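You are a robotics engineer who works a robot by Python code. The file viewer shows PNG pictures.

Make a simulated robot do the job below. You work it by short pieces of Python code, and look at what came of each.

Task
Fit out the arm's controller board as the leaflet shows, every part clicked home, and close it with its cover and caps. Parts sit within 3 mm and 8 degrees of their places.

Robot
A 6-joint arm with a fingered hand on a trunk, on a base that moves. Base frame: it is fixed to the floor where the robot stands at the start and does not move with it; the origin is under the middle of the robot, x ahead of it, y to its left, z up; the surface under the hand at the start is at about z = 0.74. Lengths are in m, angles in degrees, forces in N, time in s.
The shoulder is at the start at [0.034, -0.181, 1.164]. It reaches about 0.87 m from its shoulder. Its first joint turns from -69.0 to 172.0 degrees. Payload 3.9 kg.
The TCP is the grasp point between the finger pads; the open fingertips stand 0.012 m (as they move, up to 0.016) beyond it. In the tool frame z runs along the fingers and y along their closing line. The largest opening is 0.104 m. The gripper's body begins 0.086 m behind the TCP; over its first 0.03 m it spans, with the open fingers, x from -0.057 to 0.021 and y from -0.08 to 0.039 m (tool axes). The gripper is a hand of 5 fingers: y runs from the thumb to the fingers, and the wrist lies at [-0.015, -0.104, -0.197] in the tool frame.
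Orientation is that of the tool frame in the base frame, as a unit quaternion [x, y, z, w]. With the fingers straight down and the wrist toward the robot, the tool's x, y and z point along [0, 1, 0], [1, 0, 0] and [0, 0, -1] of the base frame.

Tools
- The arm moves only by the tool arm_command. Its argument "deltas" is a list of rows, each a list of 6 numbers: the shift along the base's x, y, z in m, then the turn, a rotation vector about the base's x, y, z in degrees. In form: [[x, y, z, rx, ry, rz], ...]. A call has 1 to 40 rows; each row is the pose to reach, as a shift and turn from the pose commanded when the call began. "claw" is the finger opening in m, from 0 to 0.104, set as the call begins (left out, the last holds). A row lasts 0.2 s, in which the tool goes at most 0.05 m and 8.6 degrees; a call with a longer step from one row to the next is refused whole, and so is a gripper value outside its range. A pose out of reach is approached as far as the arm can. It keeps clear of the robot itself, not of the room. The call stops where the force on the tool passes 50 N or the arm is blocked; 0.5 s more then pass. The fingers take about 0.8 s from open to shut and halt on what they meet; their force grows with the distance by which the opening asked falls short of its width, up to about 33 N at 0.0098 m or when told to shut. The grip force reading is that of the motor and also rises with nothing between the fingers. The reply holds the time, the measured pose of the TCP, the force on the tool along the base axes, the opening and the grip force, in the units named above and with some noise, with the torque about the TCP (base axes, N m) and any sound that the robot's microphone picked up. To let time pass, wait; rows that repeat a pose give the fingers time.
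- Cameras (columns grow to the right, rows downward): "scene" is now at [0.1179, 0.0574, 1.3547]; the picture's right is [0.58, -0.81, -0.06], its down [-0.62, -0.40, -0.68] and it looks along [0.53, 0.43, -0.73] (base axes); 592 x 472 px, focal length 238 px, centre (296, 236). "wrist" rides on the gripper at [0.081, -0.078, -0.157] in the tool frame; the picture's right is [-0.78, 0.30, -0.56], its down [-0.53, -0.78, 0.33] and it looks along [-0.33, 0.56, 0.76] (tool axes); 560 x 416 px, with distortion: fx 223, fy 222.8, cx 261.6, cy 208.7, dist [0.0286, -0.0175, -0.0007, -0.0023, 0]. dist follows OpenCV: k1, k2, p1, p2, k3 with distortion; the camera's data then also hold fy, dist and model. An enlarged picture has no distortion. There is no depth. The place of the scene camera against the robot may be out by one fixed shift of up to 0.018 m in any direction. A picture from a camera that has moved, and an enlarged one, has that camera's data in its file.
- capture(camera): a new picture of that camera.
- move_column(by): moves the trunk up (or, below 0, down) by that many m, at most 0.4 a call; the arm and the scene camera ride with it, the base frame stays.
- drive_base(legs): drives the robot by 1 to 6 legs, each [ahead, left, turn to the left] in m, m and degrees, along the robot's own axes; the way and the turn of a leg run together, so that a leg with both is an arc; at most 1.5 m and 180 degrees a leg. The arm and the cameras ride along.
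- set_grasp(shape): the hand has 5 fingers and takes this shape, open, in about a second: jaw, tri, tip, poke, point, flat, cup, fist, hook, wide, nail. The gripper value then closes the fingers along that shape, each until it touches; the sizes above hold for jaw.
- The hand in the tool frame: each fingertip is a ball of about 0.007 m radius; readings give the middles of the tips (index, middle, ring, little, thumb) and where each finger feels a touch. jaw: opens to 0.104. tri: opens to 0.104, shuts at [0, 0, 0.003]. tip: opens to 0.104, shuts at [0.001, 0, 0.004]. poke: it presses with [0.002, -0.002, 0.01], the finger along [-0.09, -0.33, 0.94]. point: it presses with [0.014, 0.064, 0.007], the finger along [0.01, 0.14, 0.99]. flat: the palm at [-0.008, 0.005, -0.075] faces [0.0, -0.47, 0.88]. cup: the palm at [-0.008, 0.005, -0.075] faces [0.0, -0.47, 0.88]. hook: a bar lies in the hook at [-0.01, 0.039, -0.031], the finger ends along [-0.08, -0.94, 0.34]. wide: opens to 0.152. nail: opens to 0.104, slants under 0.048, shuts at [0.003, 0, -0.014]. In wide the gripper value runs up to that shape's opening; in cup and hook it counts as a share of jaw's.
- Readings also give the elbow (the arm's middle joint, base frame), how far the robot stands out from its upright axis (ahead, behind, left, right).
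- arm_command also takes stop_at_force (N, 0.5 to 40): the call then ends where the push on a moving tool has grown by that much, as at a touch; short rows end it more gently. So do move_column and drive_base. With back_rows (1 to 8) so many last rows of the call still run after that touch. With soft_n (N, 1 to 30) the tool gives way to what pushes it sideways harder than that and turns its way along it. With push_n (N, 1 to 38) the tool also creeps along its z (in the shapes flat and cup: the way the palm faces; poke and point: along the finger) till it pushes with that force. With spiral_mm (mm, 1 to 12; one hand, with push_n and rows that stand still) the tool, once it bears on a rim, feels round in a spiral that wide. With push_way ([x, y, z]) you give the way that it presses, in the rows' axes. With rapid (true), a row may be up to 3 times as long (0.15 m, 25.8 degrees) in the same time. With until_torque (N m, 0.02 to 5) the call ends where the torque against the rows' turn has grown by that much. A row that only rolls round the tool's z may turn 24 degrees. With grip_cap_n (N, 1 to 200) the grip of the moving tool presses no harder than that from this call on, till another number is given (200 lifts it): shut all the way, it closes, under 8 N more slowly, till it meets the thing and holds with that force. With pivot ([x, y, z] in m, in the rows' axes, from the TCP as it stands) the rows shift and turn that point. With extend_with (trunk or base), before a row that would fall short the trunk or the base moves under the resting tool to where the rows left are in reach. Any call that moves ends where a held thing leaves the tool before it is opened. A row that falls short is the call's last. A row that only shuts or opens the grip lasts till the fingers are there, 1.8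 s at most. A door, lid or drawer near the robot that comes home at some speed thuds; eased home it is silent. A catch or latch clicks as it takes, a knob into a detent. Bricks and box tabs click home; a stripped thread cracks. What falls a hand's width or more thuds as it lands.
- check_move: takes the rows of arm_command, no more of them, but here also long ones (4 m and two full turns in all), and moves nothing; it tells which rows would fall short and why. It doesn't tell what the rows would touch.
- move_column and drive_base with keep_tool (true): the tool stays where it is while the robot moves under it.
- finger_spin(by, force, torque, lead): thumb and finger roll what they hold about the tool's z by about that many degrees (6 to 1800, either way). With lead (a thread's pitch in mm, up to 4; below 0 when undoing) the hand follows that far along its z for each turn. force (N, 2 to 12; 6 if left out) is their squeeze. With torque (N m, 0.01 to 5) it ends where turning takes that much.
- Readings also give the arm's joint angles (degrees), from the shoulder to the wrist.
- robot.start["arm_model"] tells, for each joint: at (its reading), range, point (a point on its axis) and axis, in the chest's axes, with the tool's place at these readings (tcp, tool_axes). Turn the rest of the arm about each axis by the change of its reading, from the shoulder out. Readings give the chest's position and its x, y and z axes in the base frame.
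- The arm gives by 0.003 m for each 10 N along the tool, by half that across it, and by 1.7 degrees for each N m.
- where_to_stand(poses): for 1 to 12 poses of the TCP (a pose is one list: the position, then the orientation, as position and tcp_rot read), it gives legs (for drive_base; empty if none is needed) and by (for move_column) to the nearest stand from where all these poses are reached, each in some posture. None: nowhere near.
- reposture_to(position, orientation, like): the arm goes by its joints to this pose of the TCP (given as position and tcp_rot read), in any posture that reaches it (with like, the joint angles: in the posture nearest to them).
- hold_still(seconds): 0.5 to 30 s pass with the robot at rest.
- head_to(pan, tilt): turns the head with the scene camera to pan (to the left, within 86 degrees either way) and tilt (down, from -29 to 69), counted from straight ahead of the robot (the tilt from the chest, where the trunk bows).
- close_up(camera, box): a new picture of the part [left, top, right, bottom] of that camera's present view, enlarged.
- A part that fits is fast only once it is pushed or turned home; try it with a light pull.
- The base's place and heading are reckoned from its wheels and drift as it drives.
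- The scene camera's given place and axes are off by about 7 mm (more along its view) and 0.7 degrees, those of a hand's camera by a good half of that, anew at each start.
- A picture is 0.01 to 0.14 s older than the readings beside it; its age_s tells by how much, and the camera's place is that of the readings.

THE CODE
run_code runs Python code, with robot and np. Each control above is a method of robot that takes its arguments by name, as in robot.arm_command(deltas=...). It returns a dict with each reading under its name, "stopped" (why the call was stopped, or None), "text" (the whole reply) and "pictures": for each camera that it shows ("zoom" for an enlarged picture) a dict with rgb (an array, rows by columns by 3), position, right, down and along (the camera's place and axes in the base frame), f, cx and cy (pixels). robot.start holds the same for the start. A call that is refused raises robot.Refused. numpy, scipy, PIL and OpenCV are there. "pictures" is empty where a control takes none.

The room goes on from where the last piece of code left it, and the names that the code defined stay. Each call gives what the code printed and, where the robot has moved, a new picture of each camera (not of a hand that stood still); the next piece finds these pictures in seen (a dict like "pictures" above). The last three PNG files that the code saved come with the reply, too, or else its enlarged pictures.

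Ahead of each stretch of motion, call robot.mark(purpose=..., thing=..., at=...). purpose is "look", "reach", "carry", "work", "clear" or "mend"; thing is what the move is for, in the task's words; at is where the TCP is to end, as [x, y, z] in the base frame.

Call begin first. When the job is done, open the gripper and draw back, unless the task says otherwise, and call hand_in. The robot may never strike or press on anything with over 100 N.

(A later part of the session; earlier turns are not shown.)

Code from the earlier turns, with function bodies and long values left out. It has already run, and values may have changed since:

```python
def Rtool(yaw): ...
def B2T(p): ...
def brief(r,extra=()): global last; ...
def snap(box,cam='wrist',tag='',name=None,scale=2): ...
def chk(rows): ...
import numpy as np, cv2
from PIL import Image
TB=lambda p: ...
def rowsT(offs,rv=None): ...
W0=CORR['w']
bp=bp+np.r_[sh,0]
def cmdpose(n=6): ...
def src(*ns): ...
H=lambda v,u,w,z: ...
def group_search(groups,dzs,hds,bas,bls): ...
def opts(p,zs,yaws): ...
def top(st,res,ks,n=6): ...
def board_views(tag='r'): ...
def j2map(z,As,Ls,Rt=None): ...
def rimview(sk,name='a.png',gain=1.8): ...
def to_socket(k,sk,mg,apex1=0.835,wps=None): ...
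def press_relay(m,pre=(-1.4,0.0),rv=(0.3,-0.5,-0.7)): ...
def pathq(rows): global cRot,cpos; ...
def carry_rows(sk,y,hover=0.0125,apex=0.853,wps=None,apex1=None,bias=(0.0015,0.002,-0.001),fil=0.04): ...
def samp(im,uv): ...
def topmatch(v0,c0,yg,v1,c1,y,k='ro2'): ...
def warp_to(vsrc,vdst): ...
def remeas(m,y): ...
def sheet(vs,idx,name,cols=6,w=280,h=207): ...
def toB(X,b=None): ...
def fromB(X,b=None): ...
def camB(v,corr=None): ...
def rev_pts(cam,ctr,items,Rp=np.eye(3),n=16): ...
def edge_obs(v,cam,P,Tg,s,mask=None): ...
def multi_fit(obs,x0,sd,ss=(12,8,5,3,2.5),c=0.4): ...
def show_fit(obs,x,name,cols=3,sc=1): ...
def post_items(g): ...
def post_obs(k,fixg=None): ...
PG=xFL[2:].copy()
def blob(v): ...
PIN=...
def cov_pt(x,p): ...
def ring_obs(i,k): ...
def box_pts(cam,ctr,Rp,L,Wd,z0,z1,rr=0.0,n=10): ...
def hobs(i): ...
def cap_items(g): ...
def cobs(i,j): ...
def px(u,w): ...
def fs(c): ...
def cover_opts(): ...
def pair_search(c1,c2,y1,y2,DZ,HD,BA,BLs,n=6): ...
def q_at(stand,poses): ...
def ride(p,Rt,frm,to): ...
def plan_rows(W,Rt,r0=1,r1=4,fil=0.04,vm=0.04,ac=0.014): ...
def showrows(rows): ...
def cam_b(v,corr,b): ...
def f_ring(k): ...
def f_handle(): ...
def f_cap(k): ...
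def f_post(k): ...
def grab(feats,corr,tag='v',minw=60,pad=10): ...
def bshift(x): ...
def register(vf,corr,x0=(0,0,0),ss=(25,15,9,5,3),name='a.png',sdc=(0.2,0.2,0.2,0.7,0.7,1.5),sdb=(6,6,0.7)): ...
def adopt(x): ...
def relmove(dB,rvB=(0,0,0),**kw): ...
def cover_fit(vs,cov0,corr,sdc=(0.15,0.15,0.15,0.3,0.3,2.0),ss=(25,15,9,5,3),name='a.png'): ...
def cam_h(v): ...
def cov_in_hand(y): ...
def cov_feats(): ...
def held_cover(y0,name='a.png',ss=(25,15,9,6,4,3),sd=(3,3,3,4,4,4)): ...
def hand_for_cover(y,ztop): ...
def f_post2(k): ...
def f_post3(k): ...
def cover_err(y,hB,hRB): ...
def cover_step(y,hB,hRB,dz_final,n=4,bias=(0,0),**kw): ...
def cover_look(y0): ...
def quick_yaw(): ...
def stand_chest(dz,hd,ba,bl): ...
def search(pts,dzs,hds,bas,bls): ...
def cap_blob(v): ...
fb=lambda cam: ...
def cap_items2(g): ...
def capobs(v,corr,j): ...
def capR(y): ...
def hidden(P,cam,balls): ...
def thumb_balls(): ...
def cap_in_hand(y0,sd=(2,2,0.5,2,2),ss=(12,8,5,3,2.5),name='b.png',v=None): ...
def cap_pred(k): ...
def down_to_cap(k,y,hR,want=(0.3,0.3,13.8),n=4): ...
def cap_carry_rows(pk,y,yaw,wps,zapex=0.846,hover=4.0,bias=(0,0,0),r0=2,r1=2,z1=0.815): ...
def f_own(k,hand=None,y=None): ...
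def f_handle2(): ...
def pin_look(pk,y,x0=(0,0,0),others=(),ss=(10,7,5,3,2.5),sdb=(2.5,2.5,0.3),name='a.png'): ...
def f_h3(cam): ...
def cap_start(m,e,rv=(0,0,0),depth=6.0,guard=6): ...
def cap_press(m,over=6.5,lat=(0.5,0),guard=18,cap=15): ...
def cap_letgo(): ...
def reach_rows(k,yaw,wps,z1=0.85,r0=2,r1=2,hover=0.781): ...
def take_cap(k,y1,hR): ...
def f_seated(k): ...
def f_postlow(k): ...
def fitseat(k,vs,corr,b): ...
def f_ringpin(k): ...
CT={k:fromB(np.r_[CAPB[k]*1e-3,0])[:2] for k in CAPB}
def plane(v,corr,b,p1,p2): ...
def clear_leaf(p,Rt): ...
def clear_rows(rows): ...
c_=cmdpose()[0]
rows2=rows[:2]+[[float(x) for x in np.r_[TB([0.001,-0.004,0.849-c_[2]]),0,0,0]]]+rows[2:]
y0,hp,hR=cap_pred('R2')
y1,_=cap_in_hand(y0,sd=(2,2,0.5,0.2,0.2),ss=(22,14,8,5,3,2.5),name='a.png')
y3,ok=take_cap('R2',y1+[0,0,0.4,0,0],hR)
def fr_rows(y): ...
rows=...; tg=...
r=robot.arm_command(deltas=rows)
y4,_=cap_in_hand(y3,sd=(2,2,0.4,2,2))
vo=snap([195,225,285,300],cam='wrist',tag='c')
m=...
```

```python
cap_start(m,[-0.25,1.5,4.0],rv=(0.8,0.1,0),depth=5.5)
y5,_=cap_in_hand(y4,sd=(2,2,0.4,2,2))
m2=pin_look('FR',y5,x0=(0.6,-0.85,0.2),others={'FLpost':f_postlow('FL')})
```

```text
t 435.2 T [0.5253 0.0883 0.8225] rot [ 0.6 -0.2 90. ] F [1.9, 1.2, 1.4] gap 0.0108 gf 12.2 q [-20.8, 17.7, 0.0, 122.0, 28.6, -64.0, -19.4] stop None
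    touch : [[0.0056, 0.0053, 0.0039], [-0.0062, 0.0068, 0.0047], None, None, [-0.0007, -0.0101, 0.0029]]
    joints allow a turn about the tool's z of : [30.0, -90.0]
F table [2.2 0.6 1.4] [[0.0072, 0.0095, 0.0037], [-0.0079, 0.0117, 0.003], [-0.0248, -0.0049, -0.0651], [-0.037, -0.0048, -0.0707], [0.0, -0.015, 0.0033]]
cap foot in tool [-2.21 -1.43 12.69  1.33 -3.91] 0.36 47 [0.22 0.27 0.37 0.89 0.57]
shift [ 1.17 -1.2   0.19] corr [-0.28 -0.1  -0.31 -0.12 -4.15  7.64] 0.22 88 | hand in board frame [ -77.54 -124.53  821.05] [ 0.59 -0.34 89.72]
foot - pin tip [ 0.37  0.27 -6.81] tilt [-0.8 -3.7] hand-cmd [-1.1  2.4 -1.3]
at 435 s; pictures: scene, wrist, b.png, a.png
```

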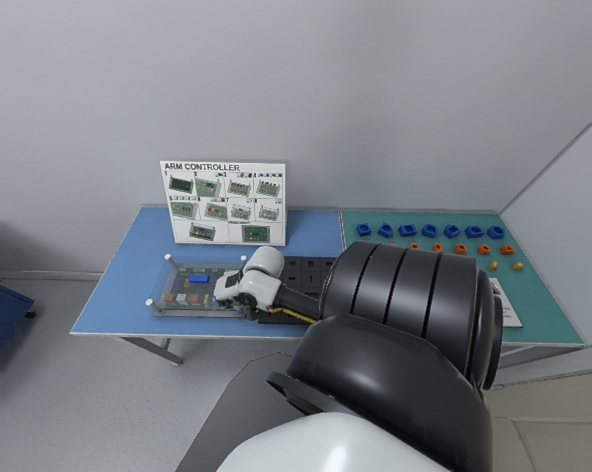

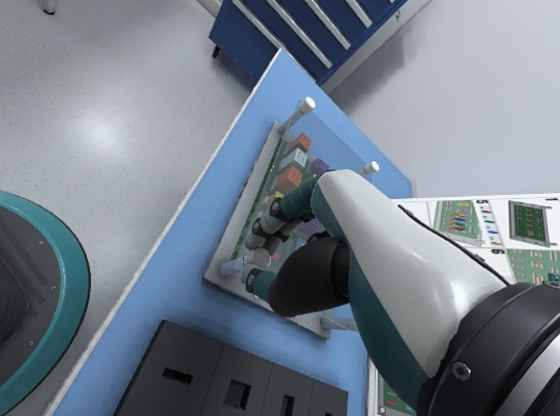

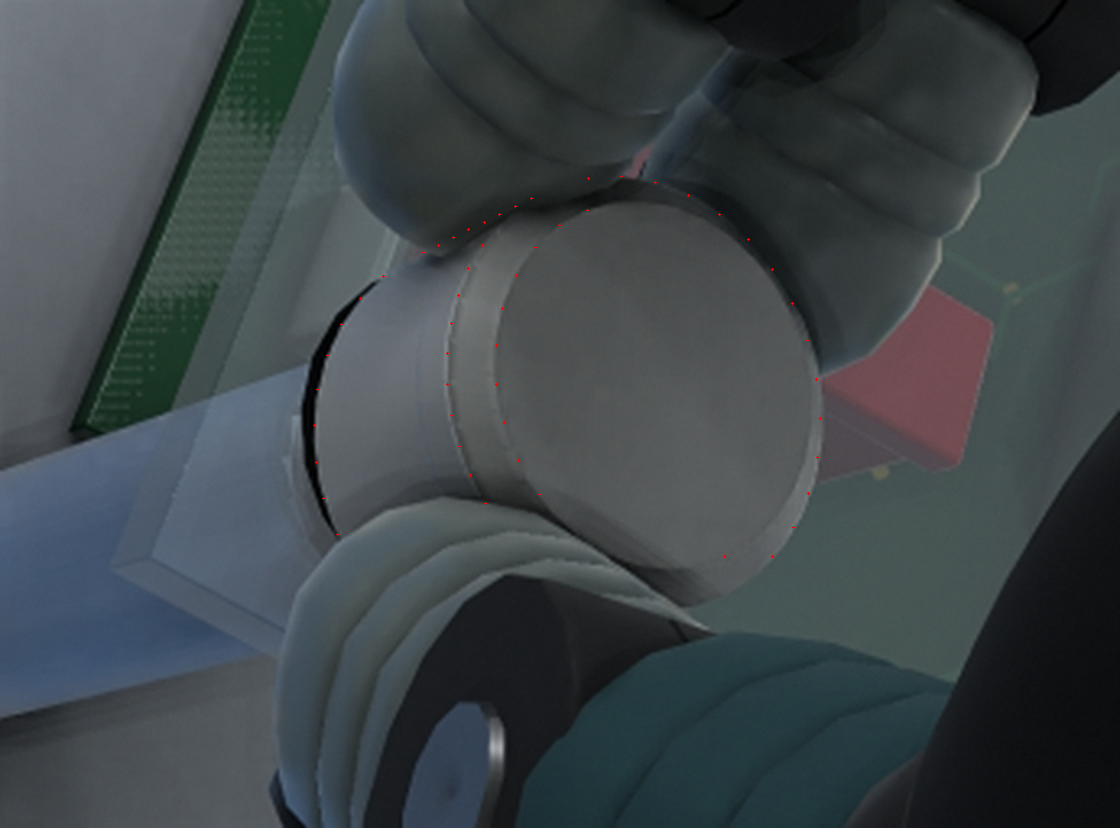

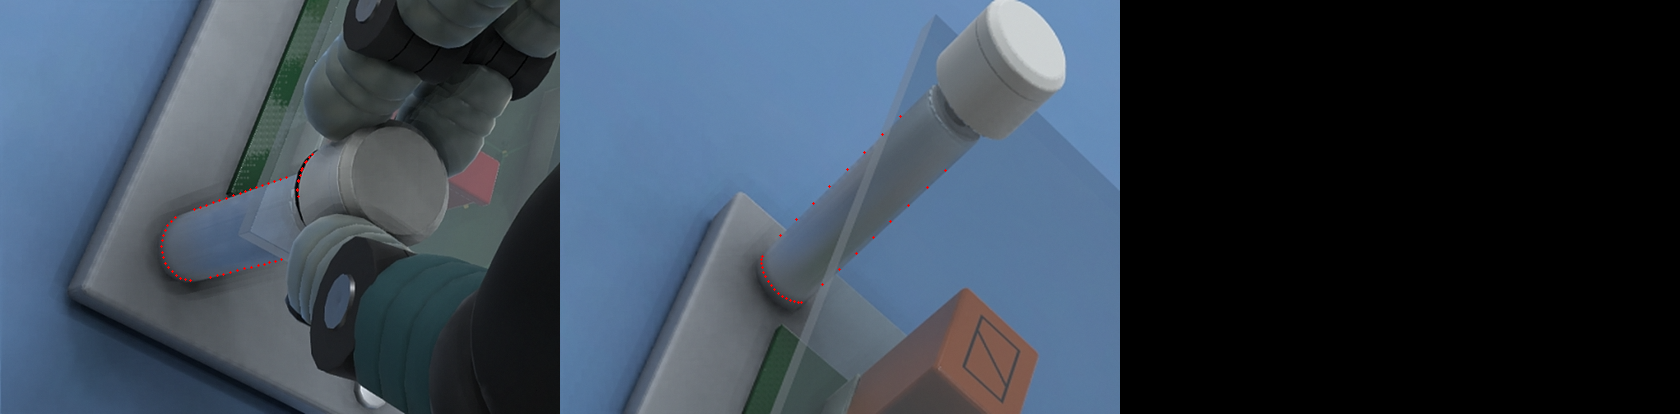

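```python
m2['e'][2]=-6.2
r=cap_press(m2,over=8.5,lat=(1.2,0.1),guard=21,cap=17)
y6,_=cap_in_hand(y5-[0,0,0.5,0,-2],sd=(2,2,1.0,2,2))
m3=pin_look('FR',y6,x0=(0.8,-0.9,0.2),others={'FLpost':f_postlow('FL')})
```

```text
t 438.1 T [0.5269 0.0867 0.8194] rot [ 0.7 -0.1 90. ] F [-0.2, -1.7, 2.5] gap 0.0109 gf 16.9 q [-20.6, 17.6, 0.0, 121.0, 28.9, -63.4, -19.9] stop None
    touch : [[0.0054, 0.0051, 0.0037], [-0.0071, 0.0073, 0.0034], None, None, [0.0007, -0.0101, 0.0022]]
    joints allow a turn about the tool's z of : [30.0, -90.0]
    heard : snap
F table [-0.7 -1.6  2.5] [[0.009, 0.007, 0.0041], [-0.0094, 0.0107, 0.0042], [-0.0248, -0.0049, -0.0651], [-0.037, -0.0048, -0.0707], [0.0003, -0.0151, 0.0018]]
cap foot in tool [-1.59 -1.29 12.03  1.14 -0.22] 0.36 46 [0.38 0.41 0.69 1.01 0.59]
shift [0.85 0.17 0.38] corr [-0.19 -0.03 -0.11  0.11 -4.18  5.97] 0.33 76 | hand in board frame [ -77.6  -125.52  819.97] [ 0.84 -0.31 89.57]
foot - pin tip [-0.34 -0.57 -7.23] tilt [-0.4  0.1] hand-cmd [-2.4  0.5  1.9]
at 438 s; pictures: scene, wrist, b.png, a.png
```

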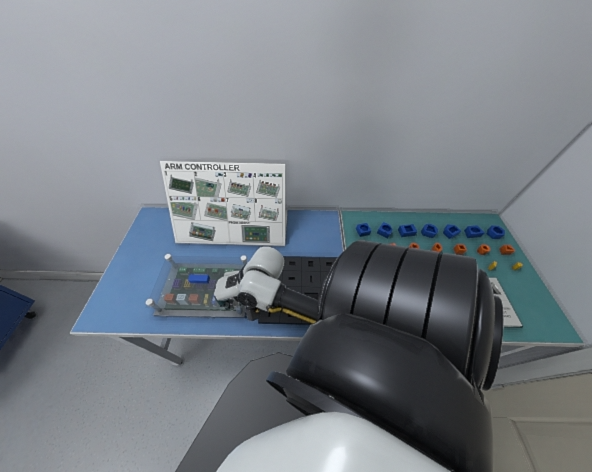

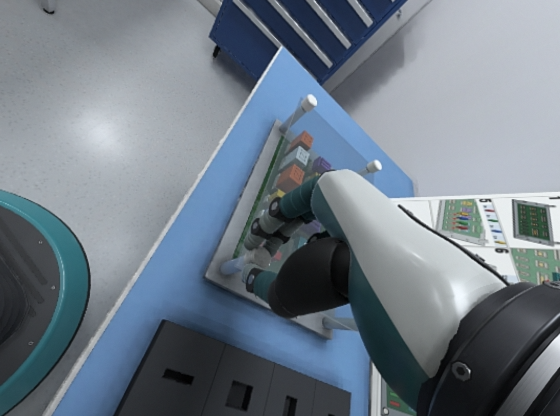

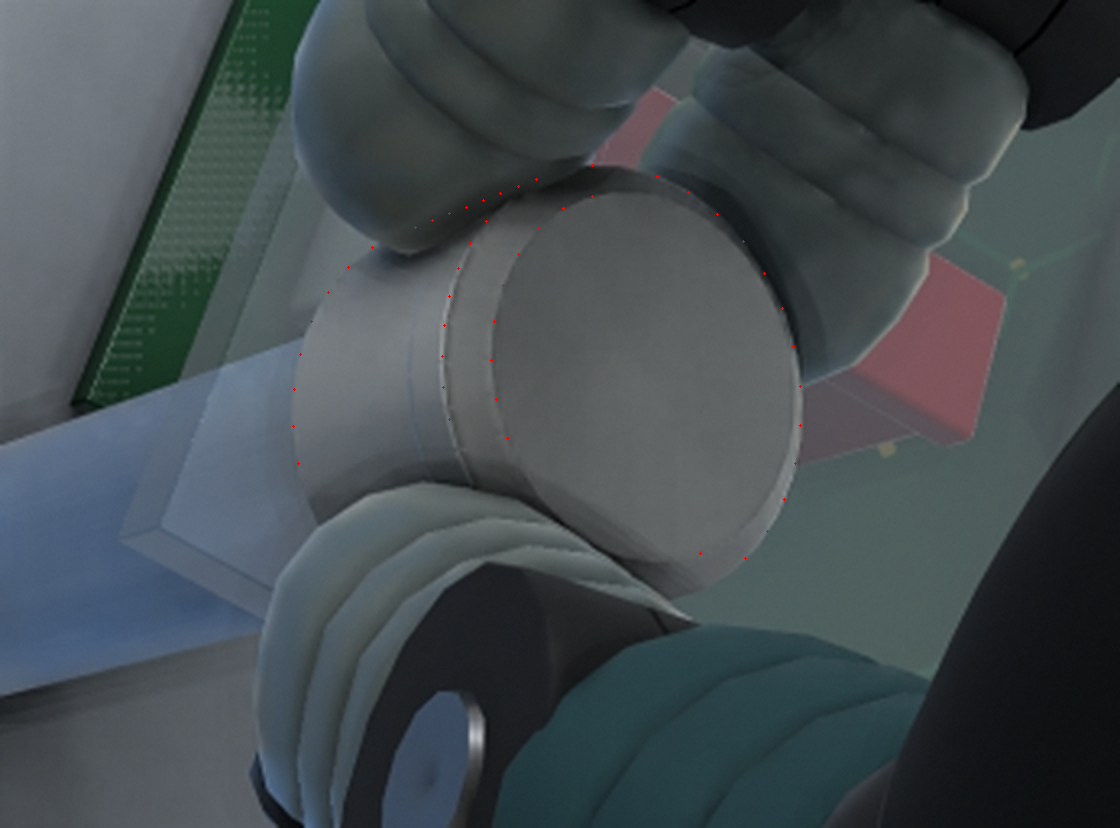

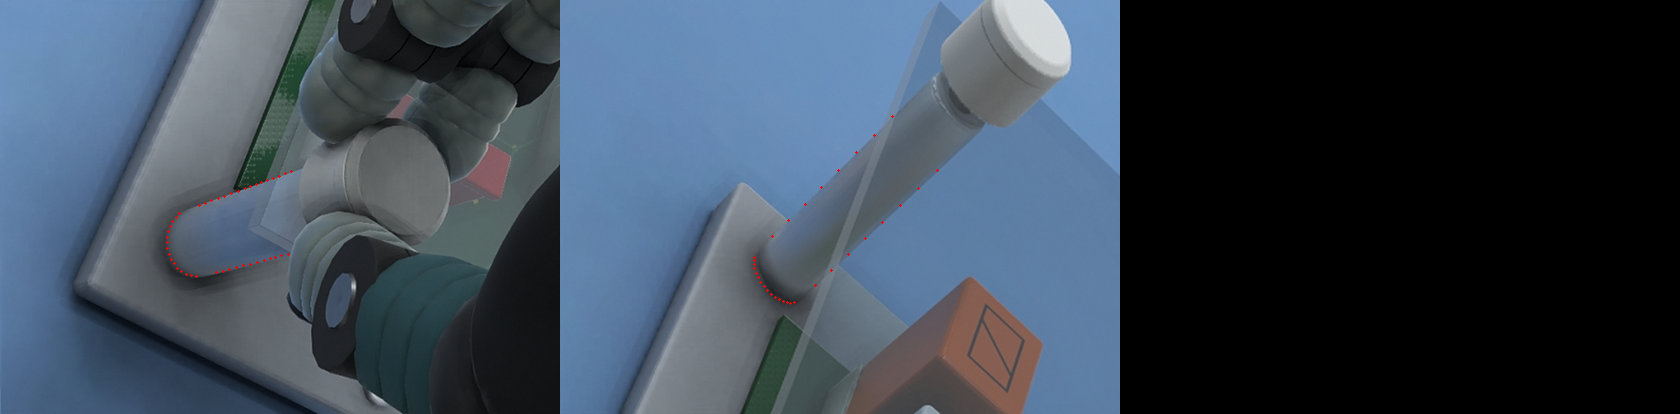

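```python
cap_letgo(); y8,_=cap_in_hand(y6+[0.3,0.3,0.0,0,0],sd=(2,2,1.0,2,2),name='c.png')
c_=cmdpose()[0]
for tg,yw in (((0.60,0.01,0.90),65),((0.62,0.02,0.91),55),((0.60,0.03,0.92),70)):
    rows=plan_rows([np.r_[c_[:2],0.86],np.array(tg)],Rtool(yw),r0=2,r1=0,fil=0.015,vm=0.034,ac=0.012); print(tg,yw); pathq(np.array(rows)); print(chk(rows))
```

```text
t 439.6 T [0.5261 0.0886 0.8192] rot [ 0.7 -0.1 90. ] F [0.7, 0.4, 0.6] gap 0.0326 gf 0.2 q [-20.6, 17.6, 0.0, 120.9, 28.9, -63.3, -20.0] stop None
    mean force : [-0.2, -0.88, 0.92]
    joints allow a turn about the tool's z of : [30.0, -90.0]
[[0.0089, 0.0227, 0.004], [-0.009, 0.0224, 0.0039], [-0.0245, -0.0063, -0.057], [-0.0357, -0.0079, -0.0616], [-0.0005, -0.0243, 0.003]]
cap foot in tool [-0.53 -1.76 11.24  0.64 -0.04] 0.27 80 [0.28 0.25 0.53 0.51 0.49]
(0.6, 0.01, 0.9) 65
q min [-52.  18. 121.   3. -66. -20.] max [-20.  72. 131.  32. -36.  65.] step [11. 16.  4. 17.  9. 32.] margin [ 15.  16.  16.  14.  13.  13.   6. -99.]
would fall short: row 7, 8 (row 7: the arm can't take that pose from this posture; short by 0.004 m and 1.0 degrees; no clear posture reaches the last pose from here; it does with the base -0.071 m ahead and 0.071 to the left; it does with the tool turned by [-15.0, 2.0, 0.0] degrees about the base axes; with extend_with the robot looks for a place from which the rows are in reach)
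(0.62, 0.02, 0.91) 55
q min [-42.  18. 121.  10. -67. -20.] max [-20.  62. 131.  31. -48.  60.] step [ 6.  9.  4.  6.  5. 18.] margin [15. 16. 17. 15. 14. 13. 13. 13. 13.]
every row is in reach
(0.6, 0.03, 0.92) 70
q min [-48.  18. 121.  12. -67. -20.] max [-20.  74. 132.  33. -38.  59.] step [ 8. 14.  4.  8.  9. 19.] margin [ 15.  16.  16.  14.  12.  12. -99. -99.]
would fall short: row 7, 8 (row 7: the arm can't take that pose from this posture; short by 0.007 m and 2.0 degrees; no clear posture reaches the last pose from here; it does with the base -0.071 m ahead and 0.071 to the left; it does with the tool turned by [-15.0, 1.0, 0.0] degrees about the base axes; with extend_with the robot looks for a place from which the rows are in reach)
at 440 s; pictures: scene, wrist, c.png
```

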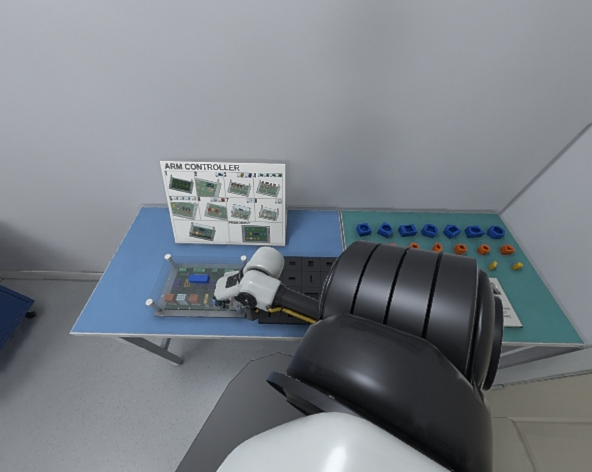

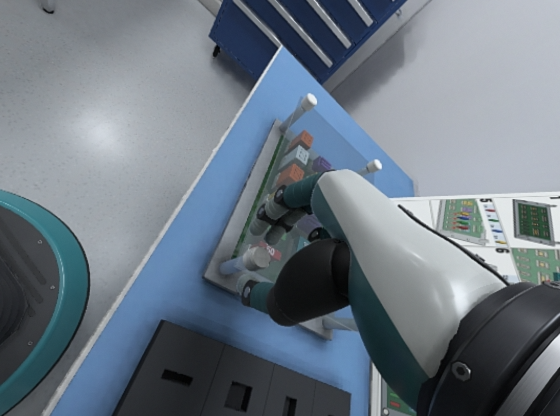

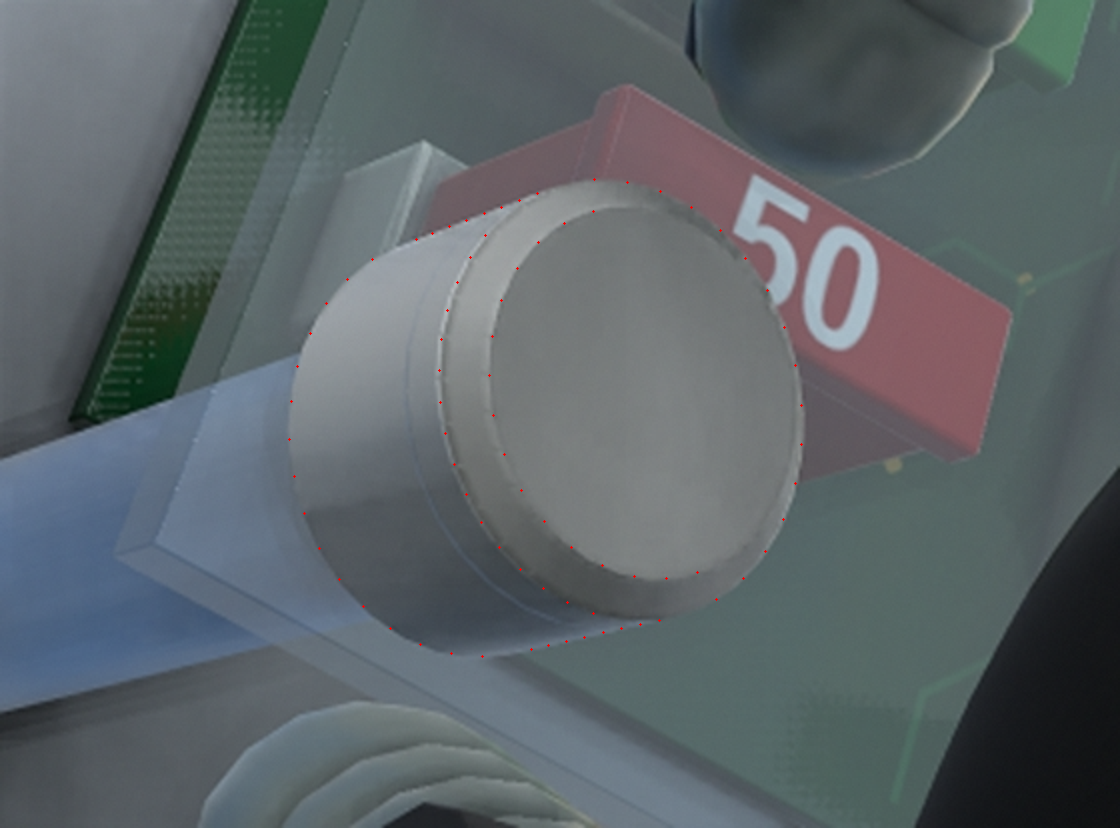

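```python
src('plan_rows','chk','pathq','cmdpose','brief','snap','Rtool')
print(cmdpose())
```

```text
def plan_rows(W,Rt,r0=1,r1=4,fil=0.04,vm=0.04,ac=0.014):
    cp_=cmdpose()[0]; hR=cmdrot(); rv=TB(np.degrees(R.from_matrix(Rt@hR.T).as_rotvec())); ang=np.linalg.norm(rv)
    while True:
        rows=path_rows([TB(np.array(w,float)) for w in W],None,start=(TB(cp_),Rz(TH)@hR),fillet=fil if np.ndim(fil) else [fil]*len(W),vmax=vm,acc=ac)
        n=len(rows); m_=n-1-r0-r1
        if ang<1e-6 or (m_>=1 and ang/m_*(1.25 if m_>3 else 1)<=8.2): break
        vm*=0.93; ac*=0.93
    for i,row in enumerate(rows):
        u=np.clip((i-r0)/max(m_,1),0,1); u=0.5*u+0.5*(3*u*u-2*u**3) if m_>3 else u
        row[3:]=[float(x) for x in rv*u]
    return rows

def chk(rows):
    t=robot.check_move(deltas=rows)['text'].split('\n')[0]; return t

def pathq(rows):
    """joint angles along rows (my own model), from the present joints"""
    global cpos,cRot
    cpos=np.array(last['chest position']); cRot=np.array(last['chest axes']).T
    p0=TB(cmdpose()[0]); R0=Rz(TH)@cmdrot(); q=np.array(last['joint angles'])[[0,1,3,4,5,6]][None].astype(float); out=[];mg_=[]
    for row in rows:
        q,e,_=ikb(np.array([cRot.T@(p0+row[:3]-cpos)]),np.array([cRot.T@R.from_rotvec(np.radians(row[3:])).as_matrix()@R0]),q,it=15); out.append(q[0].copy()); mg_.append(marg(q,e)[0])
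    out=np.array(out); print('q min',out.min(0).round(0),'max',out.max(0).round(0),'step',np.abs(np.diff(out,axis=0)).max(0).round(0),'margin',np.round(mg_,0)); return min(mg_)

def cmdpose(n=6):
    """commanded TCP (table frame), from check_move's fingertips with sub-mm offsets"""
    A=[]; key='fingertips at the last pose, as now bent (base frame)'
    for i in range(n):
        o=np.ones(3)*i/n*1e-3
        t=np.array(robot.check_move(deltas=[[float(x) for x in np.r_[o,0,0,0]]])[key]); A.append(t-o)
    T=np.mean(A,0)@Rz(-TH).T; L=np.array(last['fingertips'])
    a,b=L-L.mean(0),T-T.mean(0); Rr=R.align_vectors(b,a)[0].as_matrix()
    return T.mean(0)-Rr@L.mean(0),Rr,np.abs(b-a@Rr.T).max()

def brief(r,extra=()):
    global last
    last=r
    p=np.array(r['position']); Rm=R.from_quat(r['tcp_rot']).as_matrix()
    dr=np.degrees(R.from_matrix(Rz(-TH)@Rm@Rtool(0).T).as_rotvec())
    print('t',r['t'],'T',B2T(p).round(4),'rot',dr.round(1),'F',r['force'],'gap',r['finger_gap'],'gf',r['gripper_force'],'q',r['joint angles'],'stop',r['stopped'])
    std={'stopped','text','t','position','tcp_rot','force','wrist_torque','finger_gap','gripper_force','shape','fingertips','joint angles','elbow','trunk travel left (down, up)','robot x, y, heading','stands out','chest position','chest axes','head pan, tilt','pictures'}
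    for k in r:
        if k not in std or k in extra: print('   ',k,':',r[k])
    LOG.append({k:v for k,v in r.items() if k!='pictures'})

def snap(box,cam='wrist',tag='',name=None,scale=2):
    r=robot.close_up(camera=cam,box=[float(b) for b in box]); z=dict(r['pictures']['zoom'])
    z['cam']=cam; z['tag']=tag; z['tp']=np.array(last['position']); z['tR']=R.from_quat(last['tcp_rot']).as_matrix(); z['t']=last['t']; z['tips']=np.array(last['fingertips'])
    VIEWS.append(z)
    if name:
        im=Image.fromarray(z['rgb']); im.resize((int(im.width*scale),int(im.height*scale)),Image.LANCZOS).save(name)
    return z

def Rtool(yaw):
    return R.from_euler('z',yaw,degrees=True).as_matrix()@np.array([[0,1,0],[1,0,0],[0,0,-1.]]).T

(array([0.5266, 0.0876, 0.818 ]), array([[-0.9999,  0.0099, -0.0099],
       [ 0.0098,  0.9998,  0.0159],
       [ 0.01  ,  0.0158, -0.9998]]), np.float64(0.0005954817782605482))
at 440 s; pictures: scene, wrist
```

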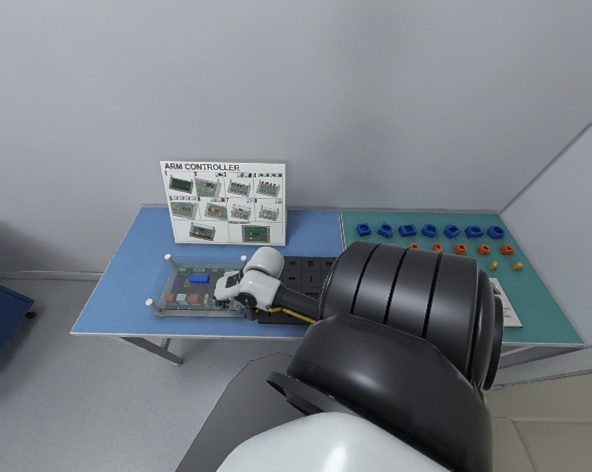

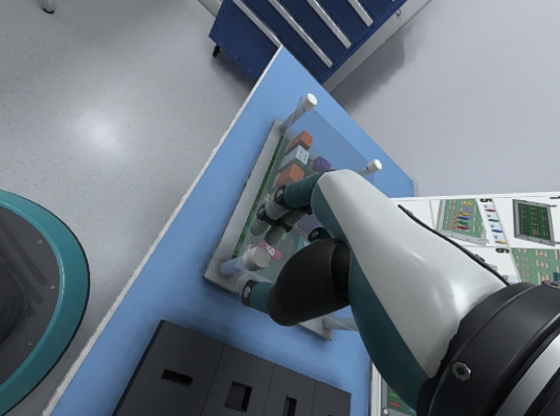

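```python
c_=cmdpose()[0]
for W,yaw in [([np.r_[c_[:2],0.865],np.array([0.62,0.02,0.91])],55),([np.r_[c_[:2],0.865],np.array([0.64,0.02,0.905])],50)]:
    rows=plan_rows(W,Rtool(yaw),r0=2,r1=0,fil=0.015,vm=0.034,ac=0.012)
    print(len(rows),chk(rows)); pathq(rows)
    for row in rows: print((c_+B2T(np.array(row[:3]))).round(3),np.round(row[3:],1))
```

```text
9 every row is in reach
q min [-42.  18. 121.  10. -68. -20.] max [-20.  62. 131.  31. -48.  60.] step [ 6. 10.  4.  6.  5. 18.] margin [15. 16. 17. 15. 14. 13. 13. 13. 13.]
[0.527 0.088 0.824] [-0. -0. -0.]
[0.527 0.088 0.838] [-0. -0. -0.]
[0.529 0.086 0.862] [-0. -0. -0.]
[0.547 0.073 0.875] [-0.1 -0.  -4.2]
[0.567 0.059 0.884] [ -0.2  -0.1 -10.4]
[0.587 0.044 0.894] [ -0.3  -0.1 -17.5]
[0.605 0.031 0.903] [ -0.4  -0.2 -24.7]
[0.616 0.023 0.908] [ -0.5  -0.3 -30.8]
[0.62 0.02 0.91] [ -0.5  -0.3 -35.1]
10 every row is in reach
q min [-39.  18. 121.  11. -68. -20.] max [-20.  59. 129.  30. -51.  59.] step [ 4.  7.  4.  5.  4. 15.] margin [15. 16. 17. 15. 15. 15. 15. 16. 15. 16.]
[0.527 0.088 0.823] [-0. -0. -0.]
[0.527 0.088 0.837] [-0. -0. -0.]
[0.528 0.087 0.859] [-0. -0. -0.]
[0.545 0.076 0.872] [-0.1 -0.  -4. ]
[0.566 0.064 0.879] [-0.1 -0.1 -9.7]
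[0.586 0.052 0.886] [ -0.2  -0.1 -16.5]
[0.606 0.04  0.893] [ -0.3  -0.2 -23.6]
[0.624 0.029 0.899] [ -0.4  -0.2 -30.4]
[0.636 0.023 0.903] [ -0.5  -0.2 -36.1]
[0.64  0.02  0.905] [ -0.6  -0.3 -40.1]
at 440 s; pictures: scene, wrist
```

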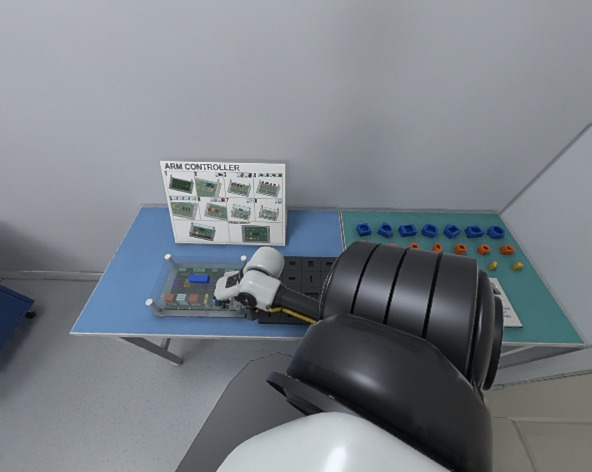

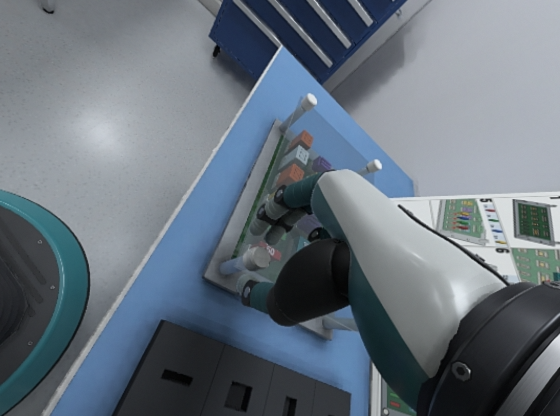

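```python
c_=cmdpose()[0]
end=np.array([0.635,0.015,0.915])
rows=plan_rows([np.r_[c_[:2],0.868],end],Rtool(50),r0=2,r1=0,fil=0.015,vm=0.034,ac=0.012)
t_=chk(rows); m_=pathq(rows); print(t_)
if t_.startswith('every row') and m_>8:
    robot.mark(purpose='clear',thing='cap',at=[float(x) for x in TB(end)])
    r=robot.arm_command(deltas=rows); brief(r)
    z1=snap([135,240,265,335],cam='scene',name='b.png')
```

```text
q min [-51.  18. 121.   2. -68. -20.] max [-20.  78. 131.  30. -46.  87.] step [ 7. 12.  4.  7.  5. 22.] margin [ 15.  16.  17.  15.  14.  13.  13.  12. -99. -99.]
would fall short: row 9, 10 (row 9: the arm can't take that pose from this posture; short by 0.015 m and 6.0 degrees; no clear posture reaches the last pose from here; it does with the base -0.071 m ahead and 0.071 to the left; it does with the tool turned by [-14.0, 6.0, 0.0] degrees about the base axes; with extend_with the robot looks for a place from which the rows are in reach)
at 440 s; pictures: scene, wrist
```

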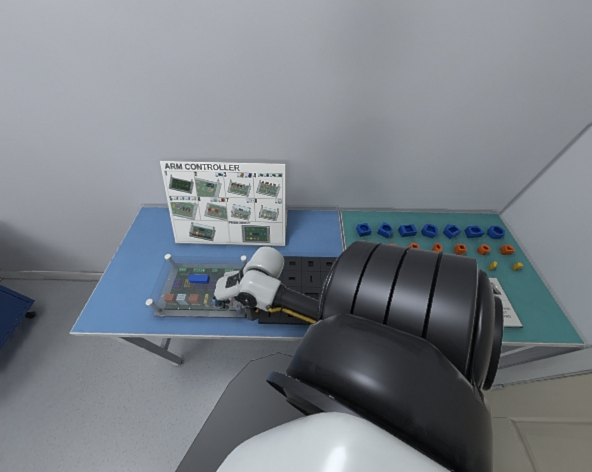

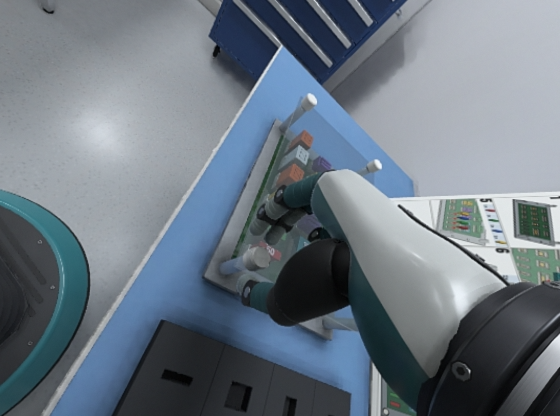

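```python
c_=cmdpose()[0]
end=np.array([0.64,0.02,0.905])
rows=plan_rows([np.r_[c_[:2],0.865],end],Rtool(50),r0=2,r1=0,fil=0.015,vm=0.034,ac=0.012)
t_=chk(rows); m_=pathq(rows); print(t_)
if t_.startswith('every row') and m_>8:
    robot.mark(purpose='clear',thing='cap',at=[float(x) for x in TB(end)])
    r=robot.arm_command(deltas=rows); brief(r)
    z1=snap([135,240,265,335],cam='scene',name='b.png')
```

```text
q min [-39.  18. 121.  11. -68. -20.] max [-20.  59. 129.  30. -51.  59.] step [ 4.  7.  4.  5.  4. 15.] margin [15. 16. 17. 15. 15. 15. 15. 16. 15. 16.]
every row is in reach
t 442.0 T [0.6403 0.019  0.907 ] rot [ 0.5 -0.1 50.2] F [0.0, -0.5, -0.6] gap 0.0326 gf 0.0 q [-42.2, 64.2, 0.0, 128.7, 8.3, -50.8, 67.9] stop None
    joints allow a turn about the tool's z of : [90.0, 0.0]
at 442 s; pictures: scene, wrist, b.png
```

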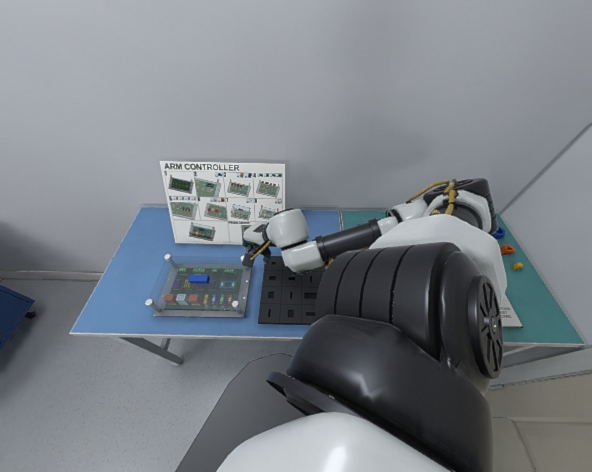

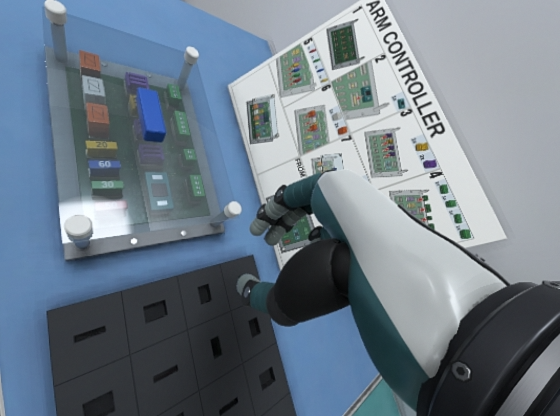

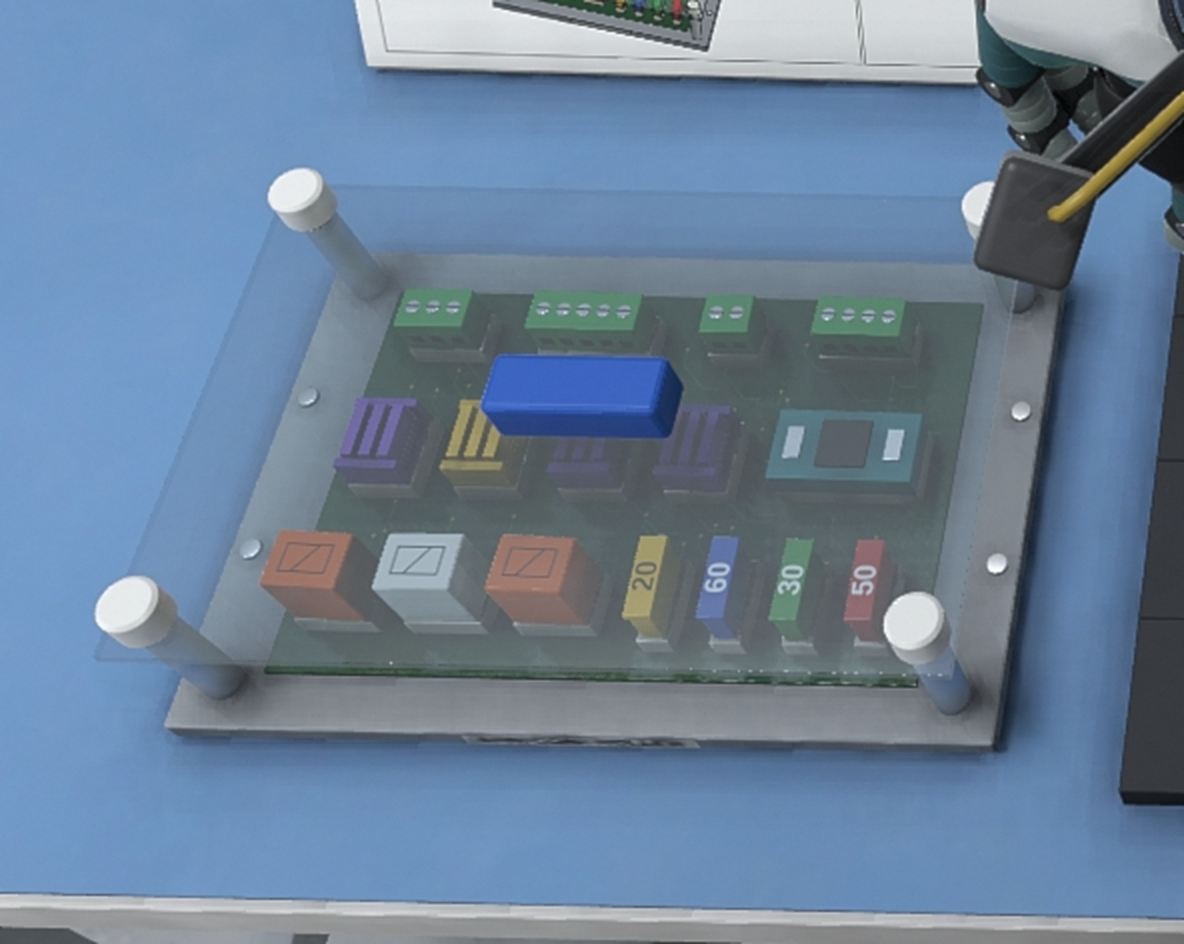

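```python
z2=snap([20,0,260,270],cam='wrist',name='w.png',scale=2)
z3=snap([158,158,292,250],cam='scene',name='l.png',scale=2)
z4=snap([240,20,500,270],cam='wrist',name='wl.png',scale=2)
```

```text
at 442 s; pictures: w.png, l.png, wl.png
```

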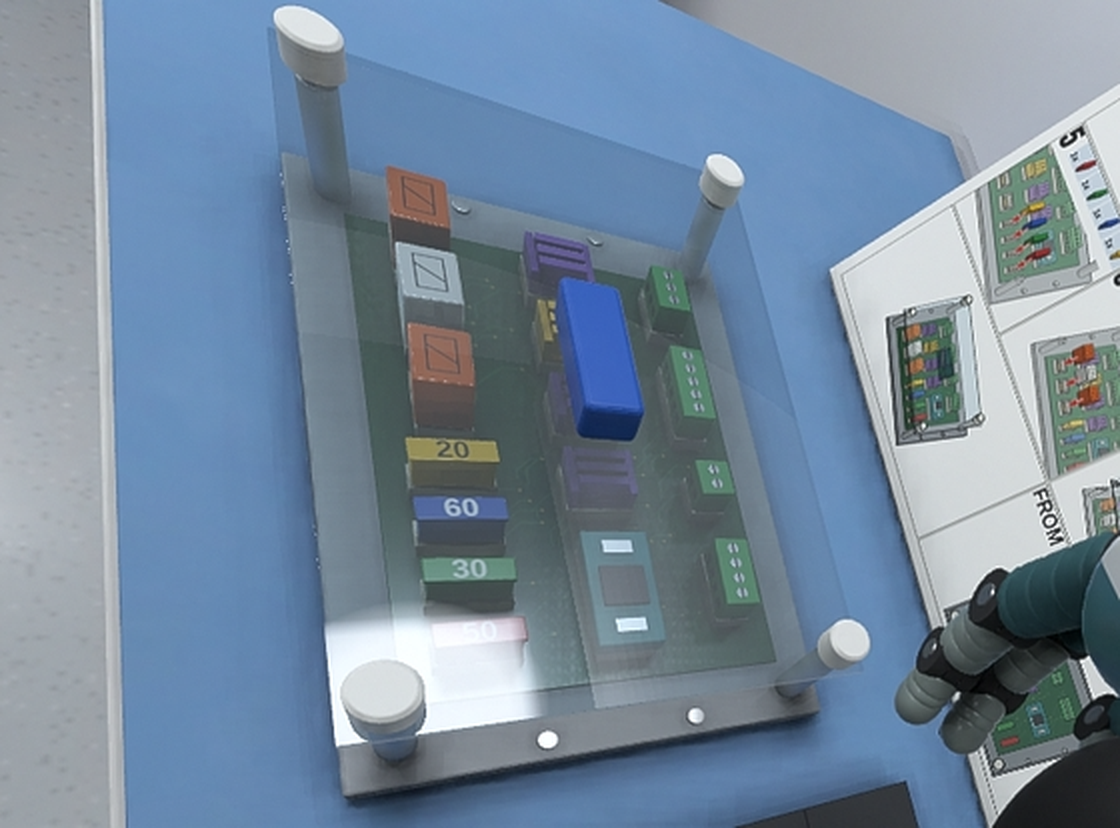

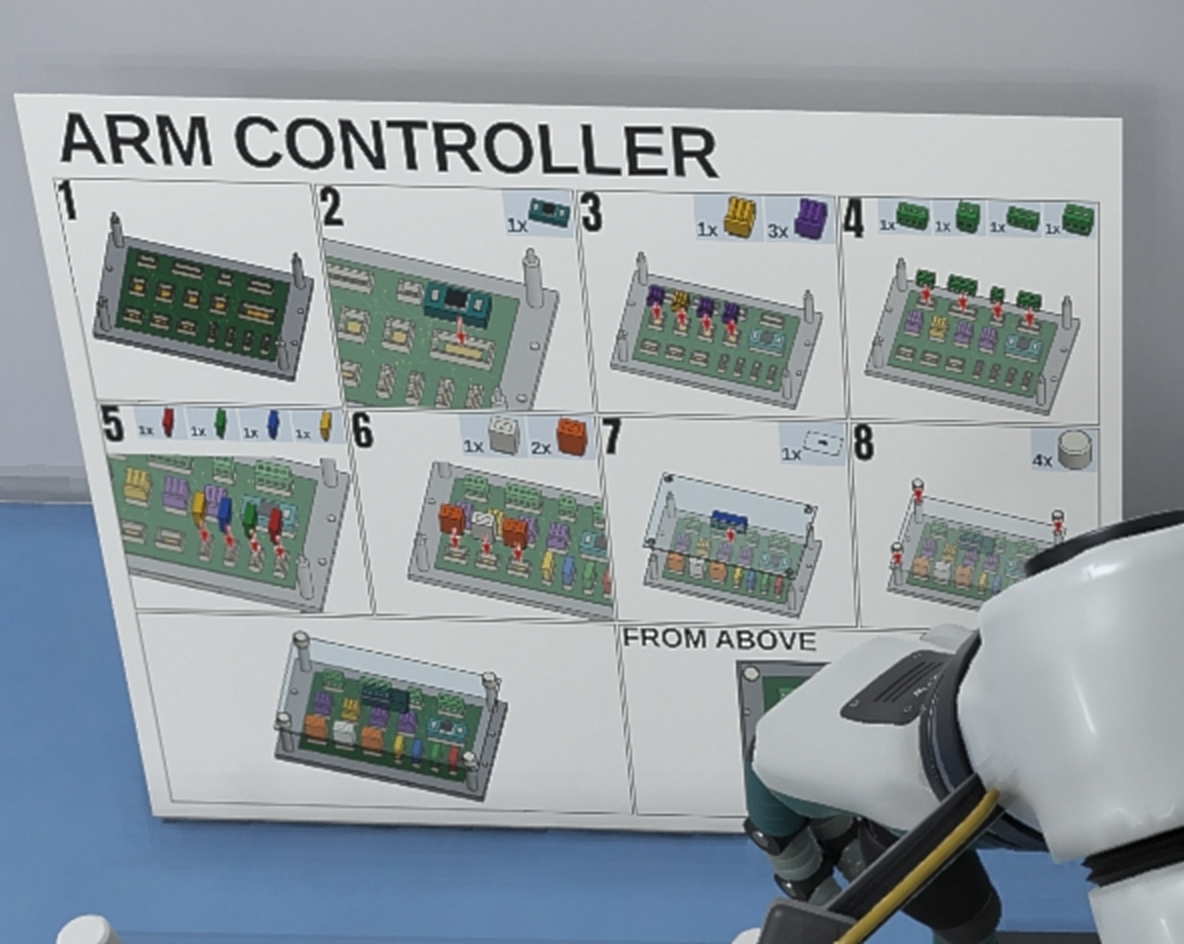

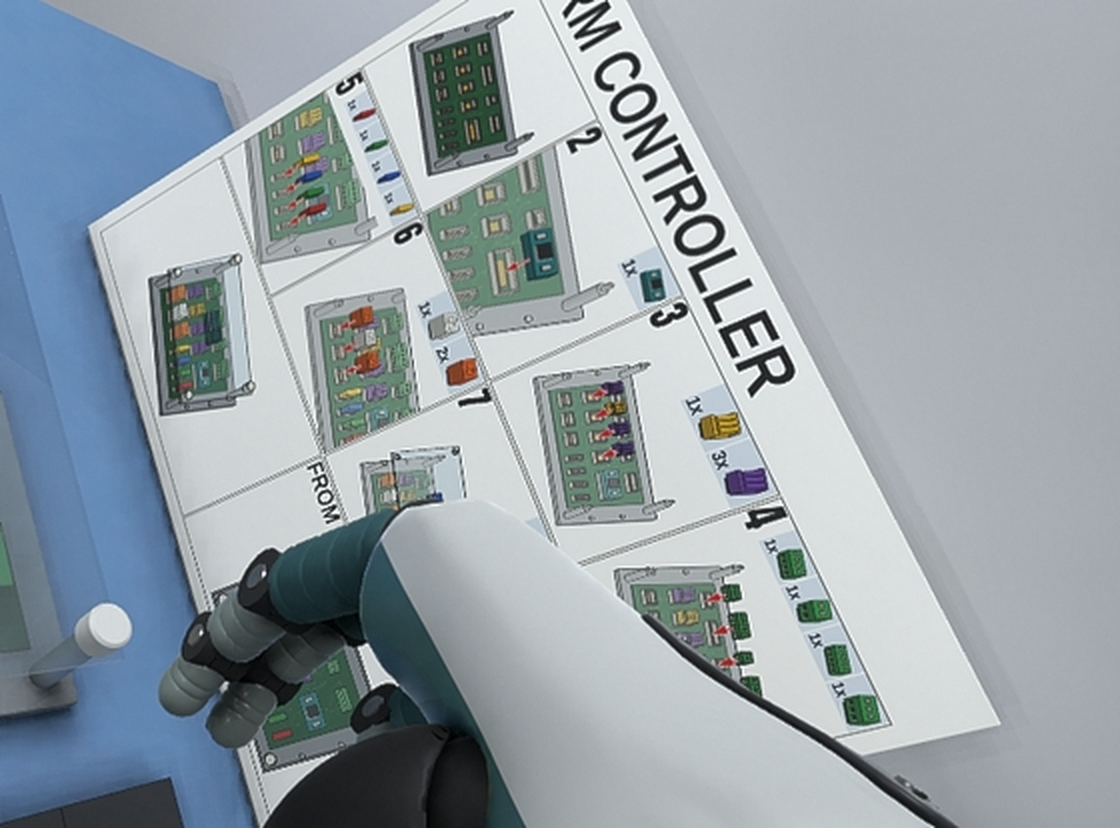

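```python
ims=[]
for (u,v) in [(56,14),(191,58),(78,232),(232,212)]:
    h=26; l=min(max(u-h,0),560-2*h); t=min(max(v-h,0),416-2*h)
    z=snap([l,t,l+2*h,t+2*h],cam='wrist'); ims.append(np.array(Image.fromarray(z['rgb']).resize((520,440),Image.LANCZOS)))
Image.fromarray(np.vstack([np.hstack(ims[:2]),np.hstack(ims[2:])])).save('caps.png')
ims=[]
for (u,v) in [(168,259),(244,260),(150,304),(236,305)]:
    h=14
    z=snap([u-h,v-h,u+h,v+h],cam='scene'); ims.append(np.array(Image.fromarray(z['rgb']).resize((520,420),Image.LANCZOS)))
Image.fromarray(np.vstack([np.hstack(ims[:2]),np.hstack(ims[2:])])).save('caps2.png')
```

```text
at 442 s; pictures: caps.png, caps2.png
```

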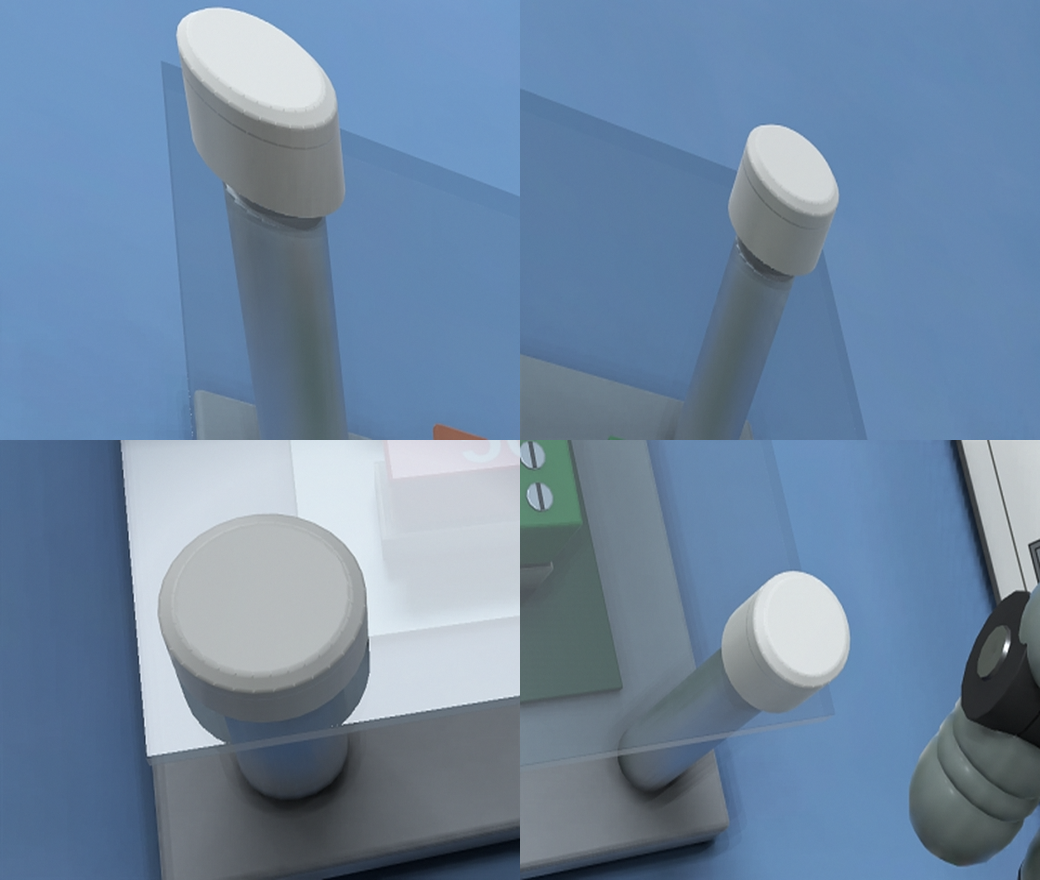

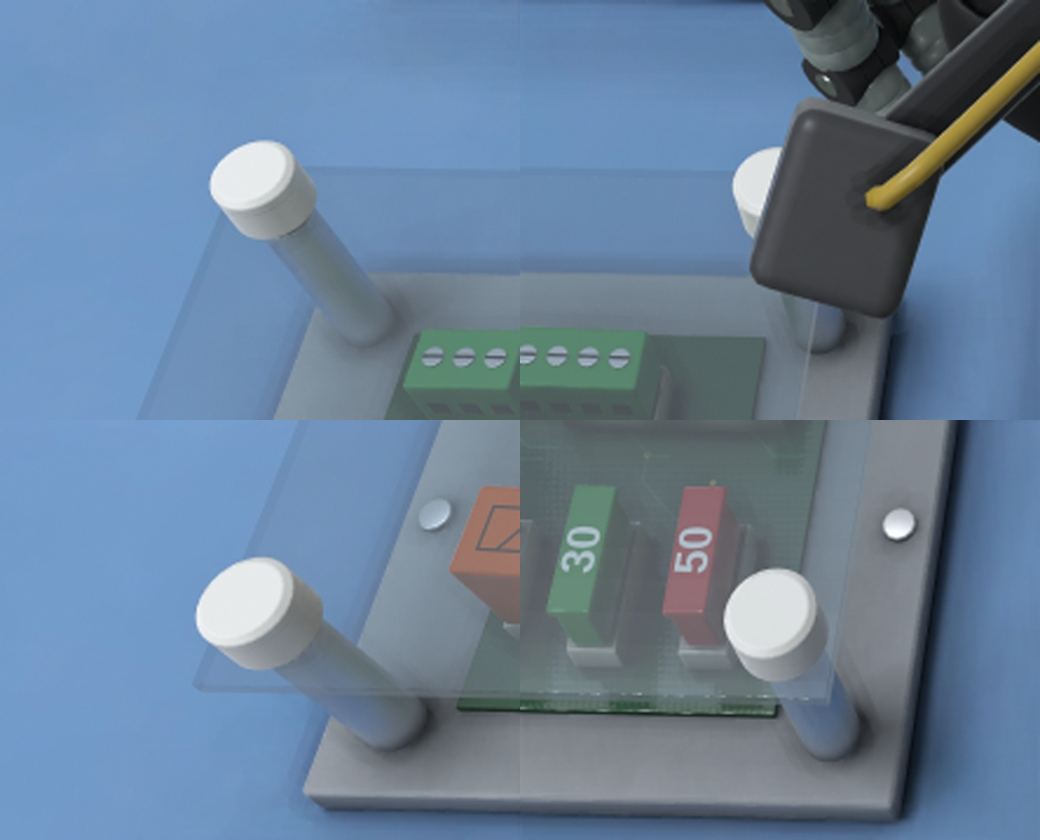

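Request:
hand_in()

```text
Handed in.
```

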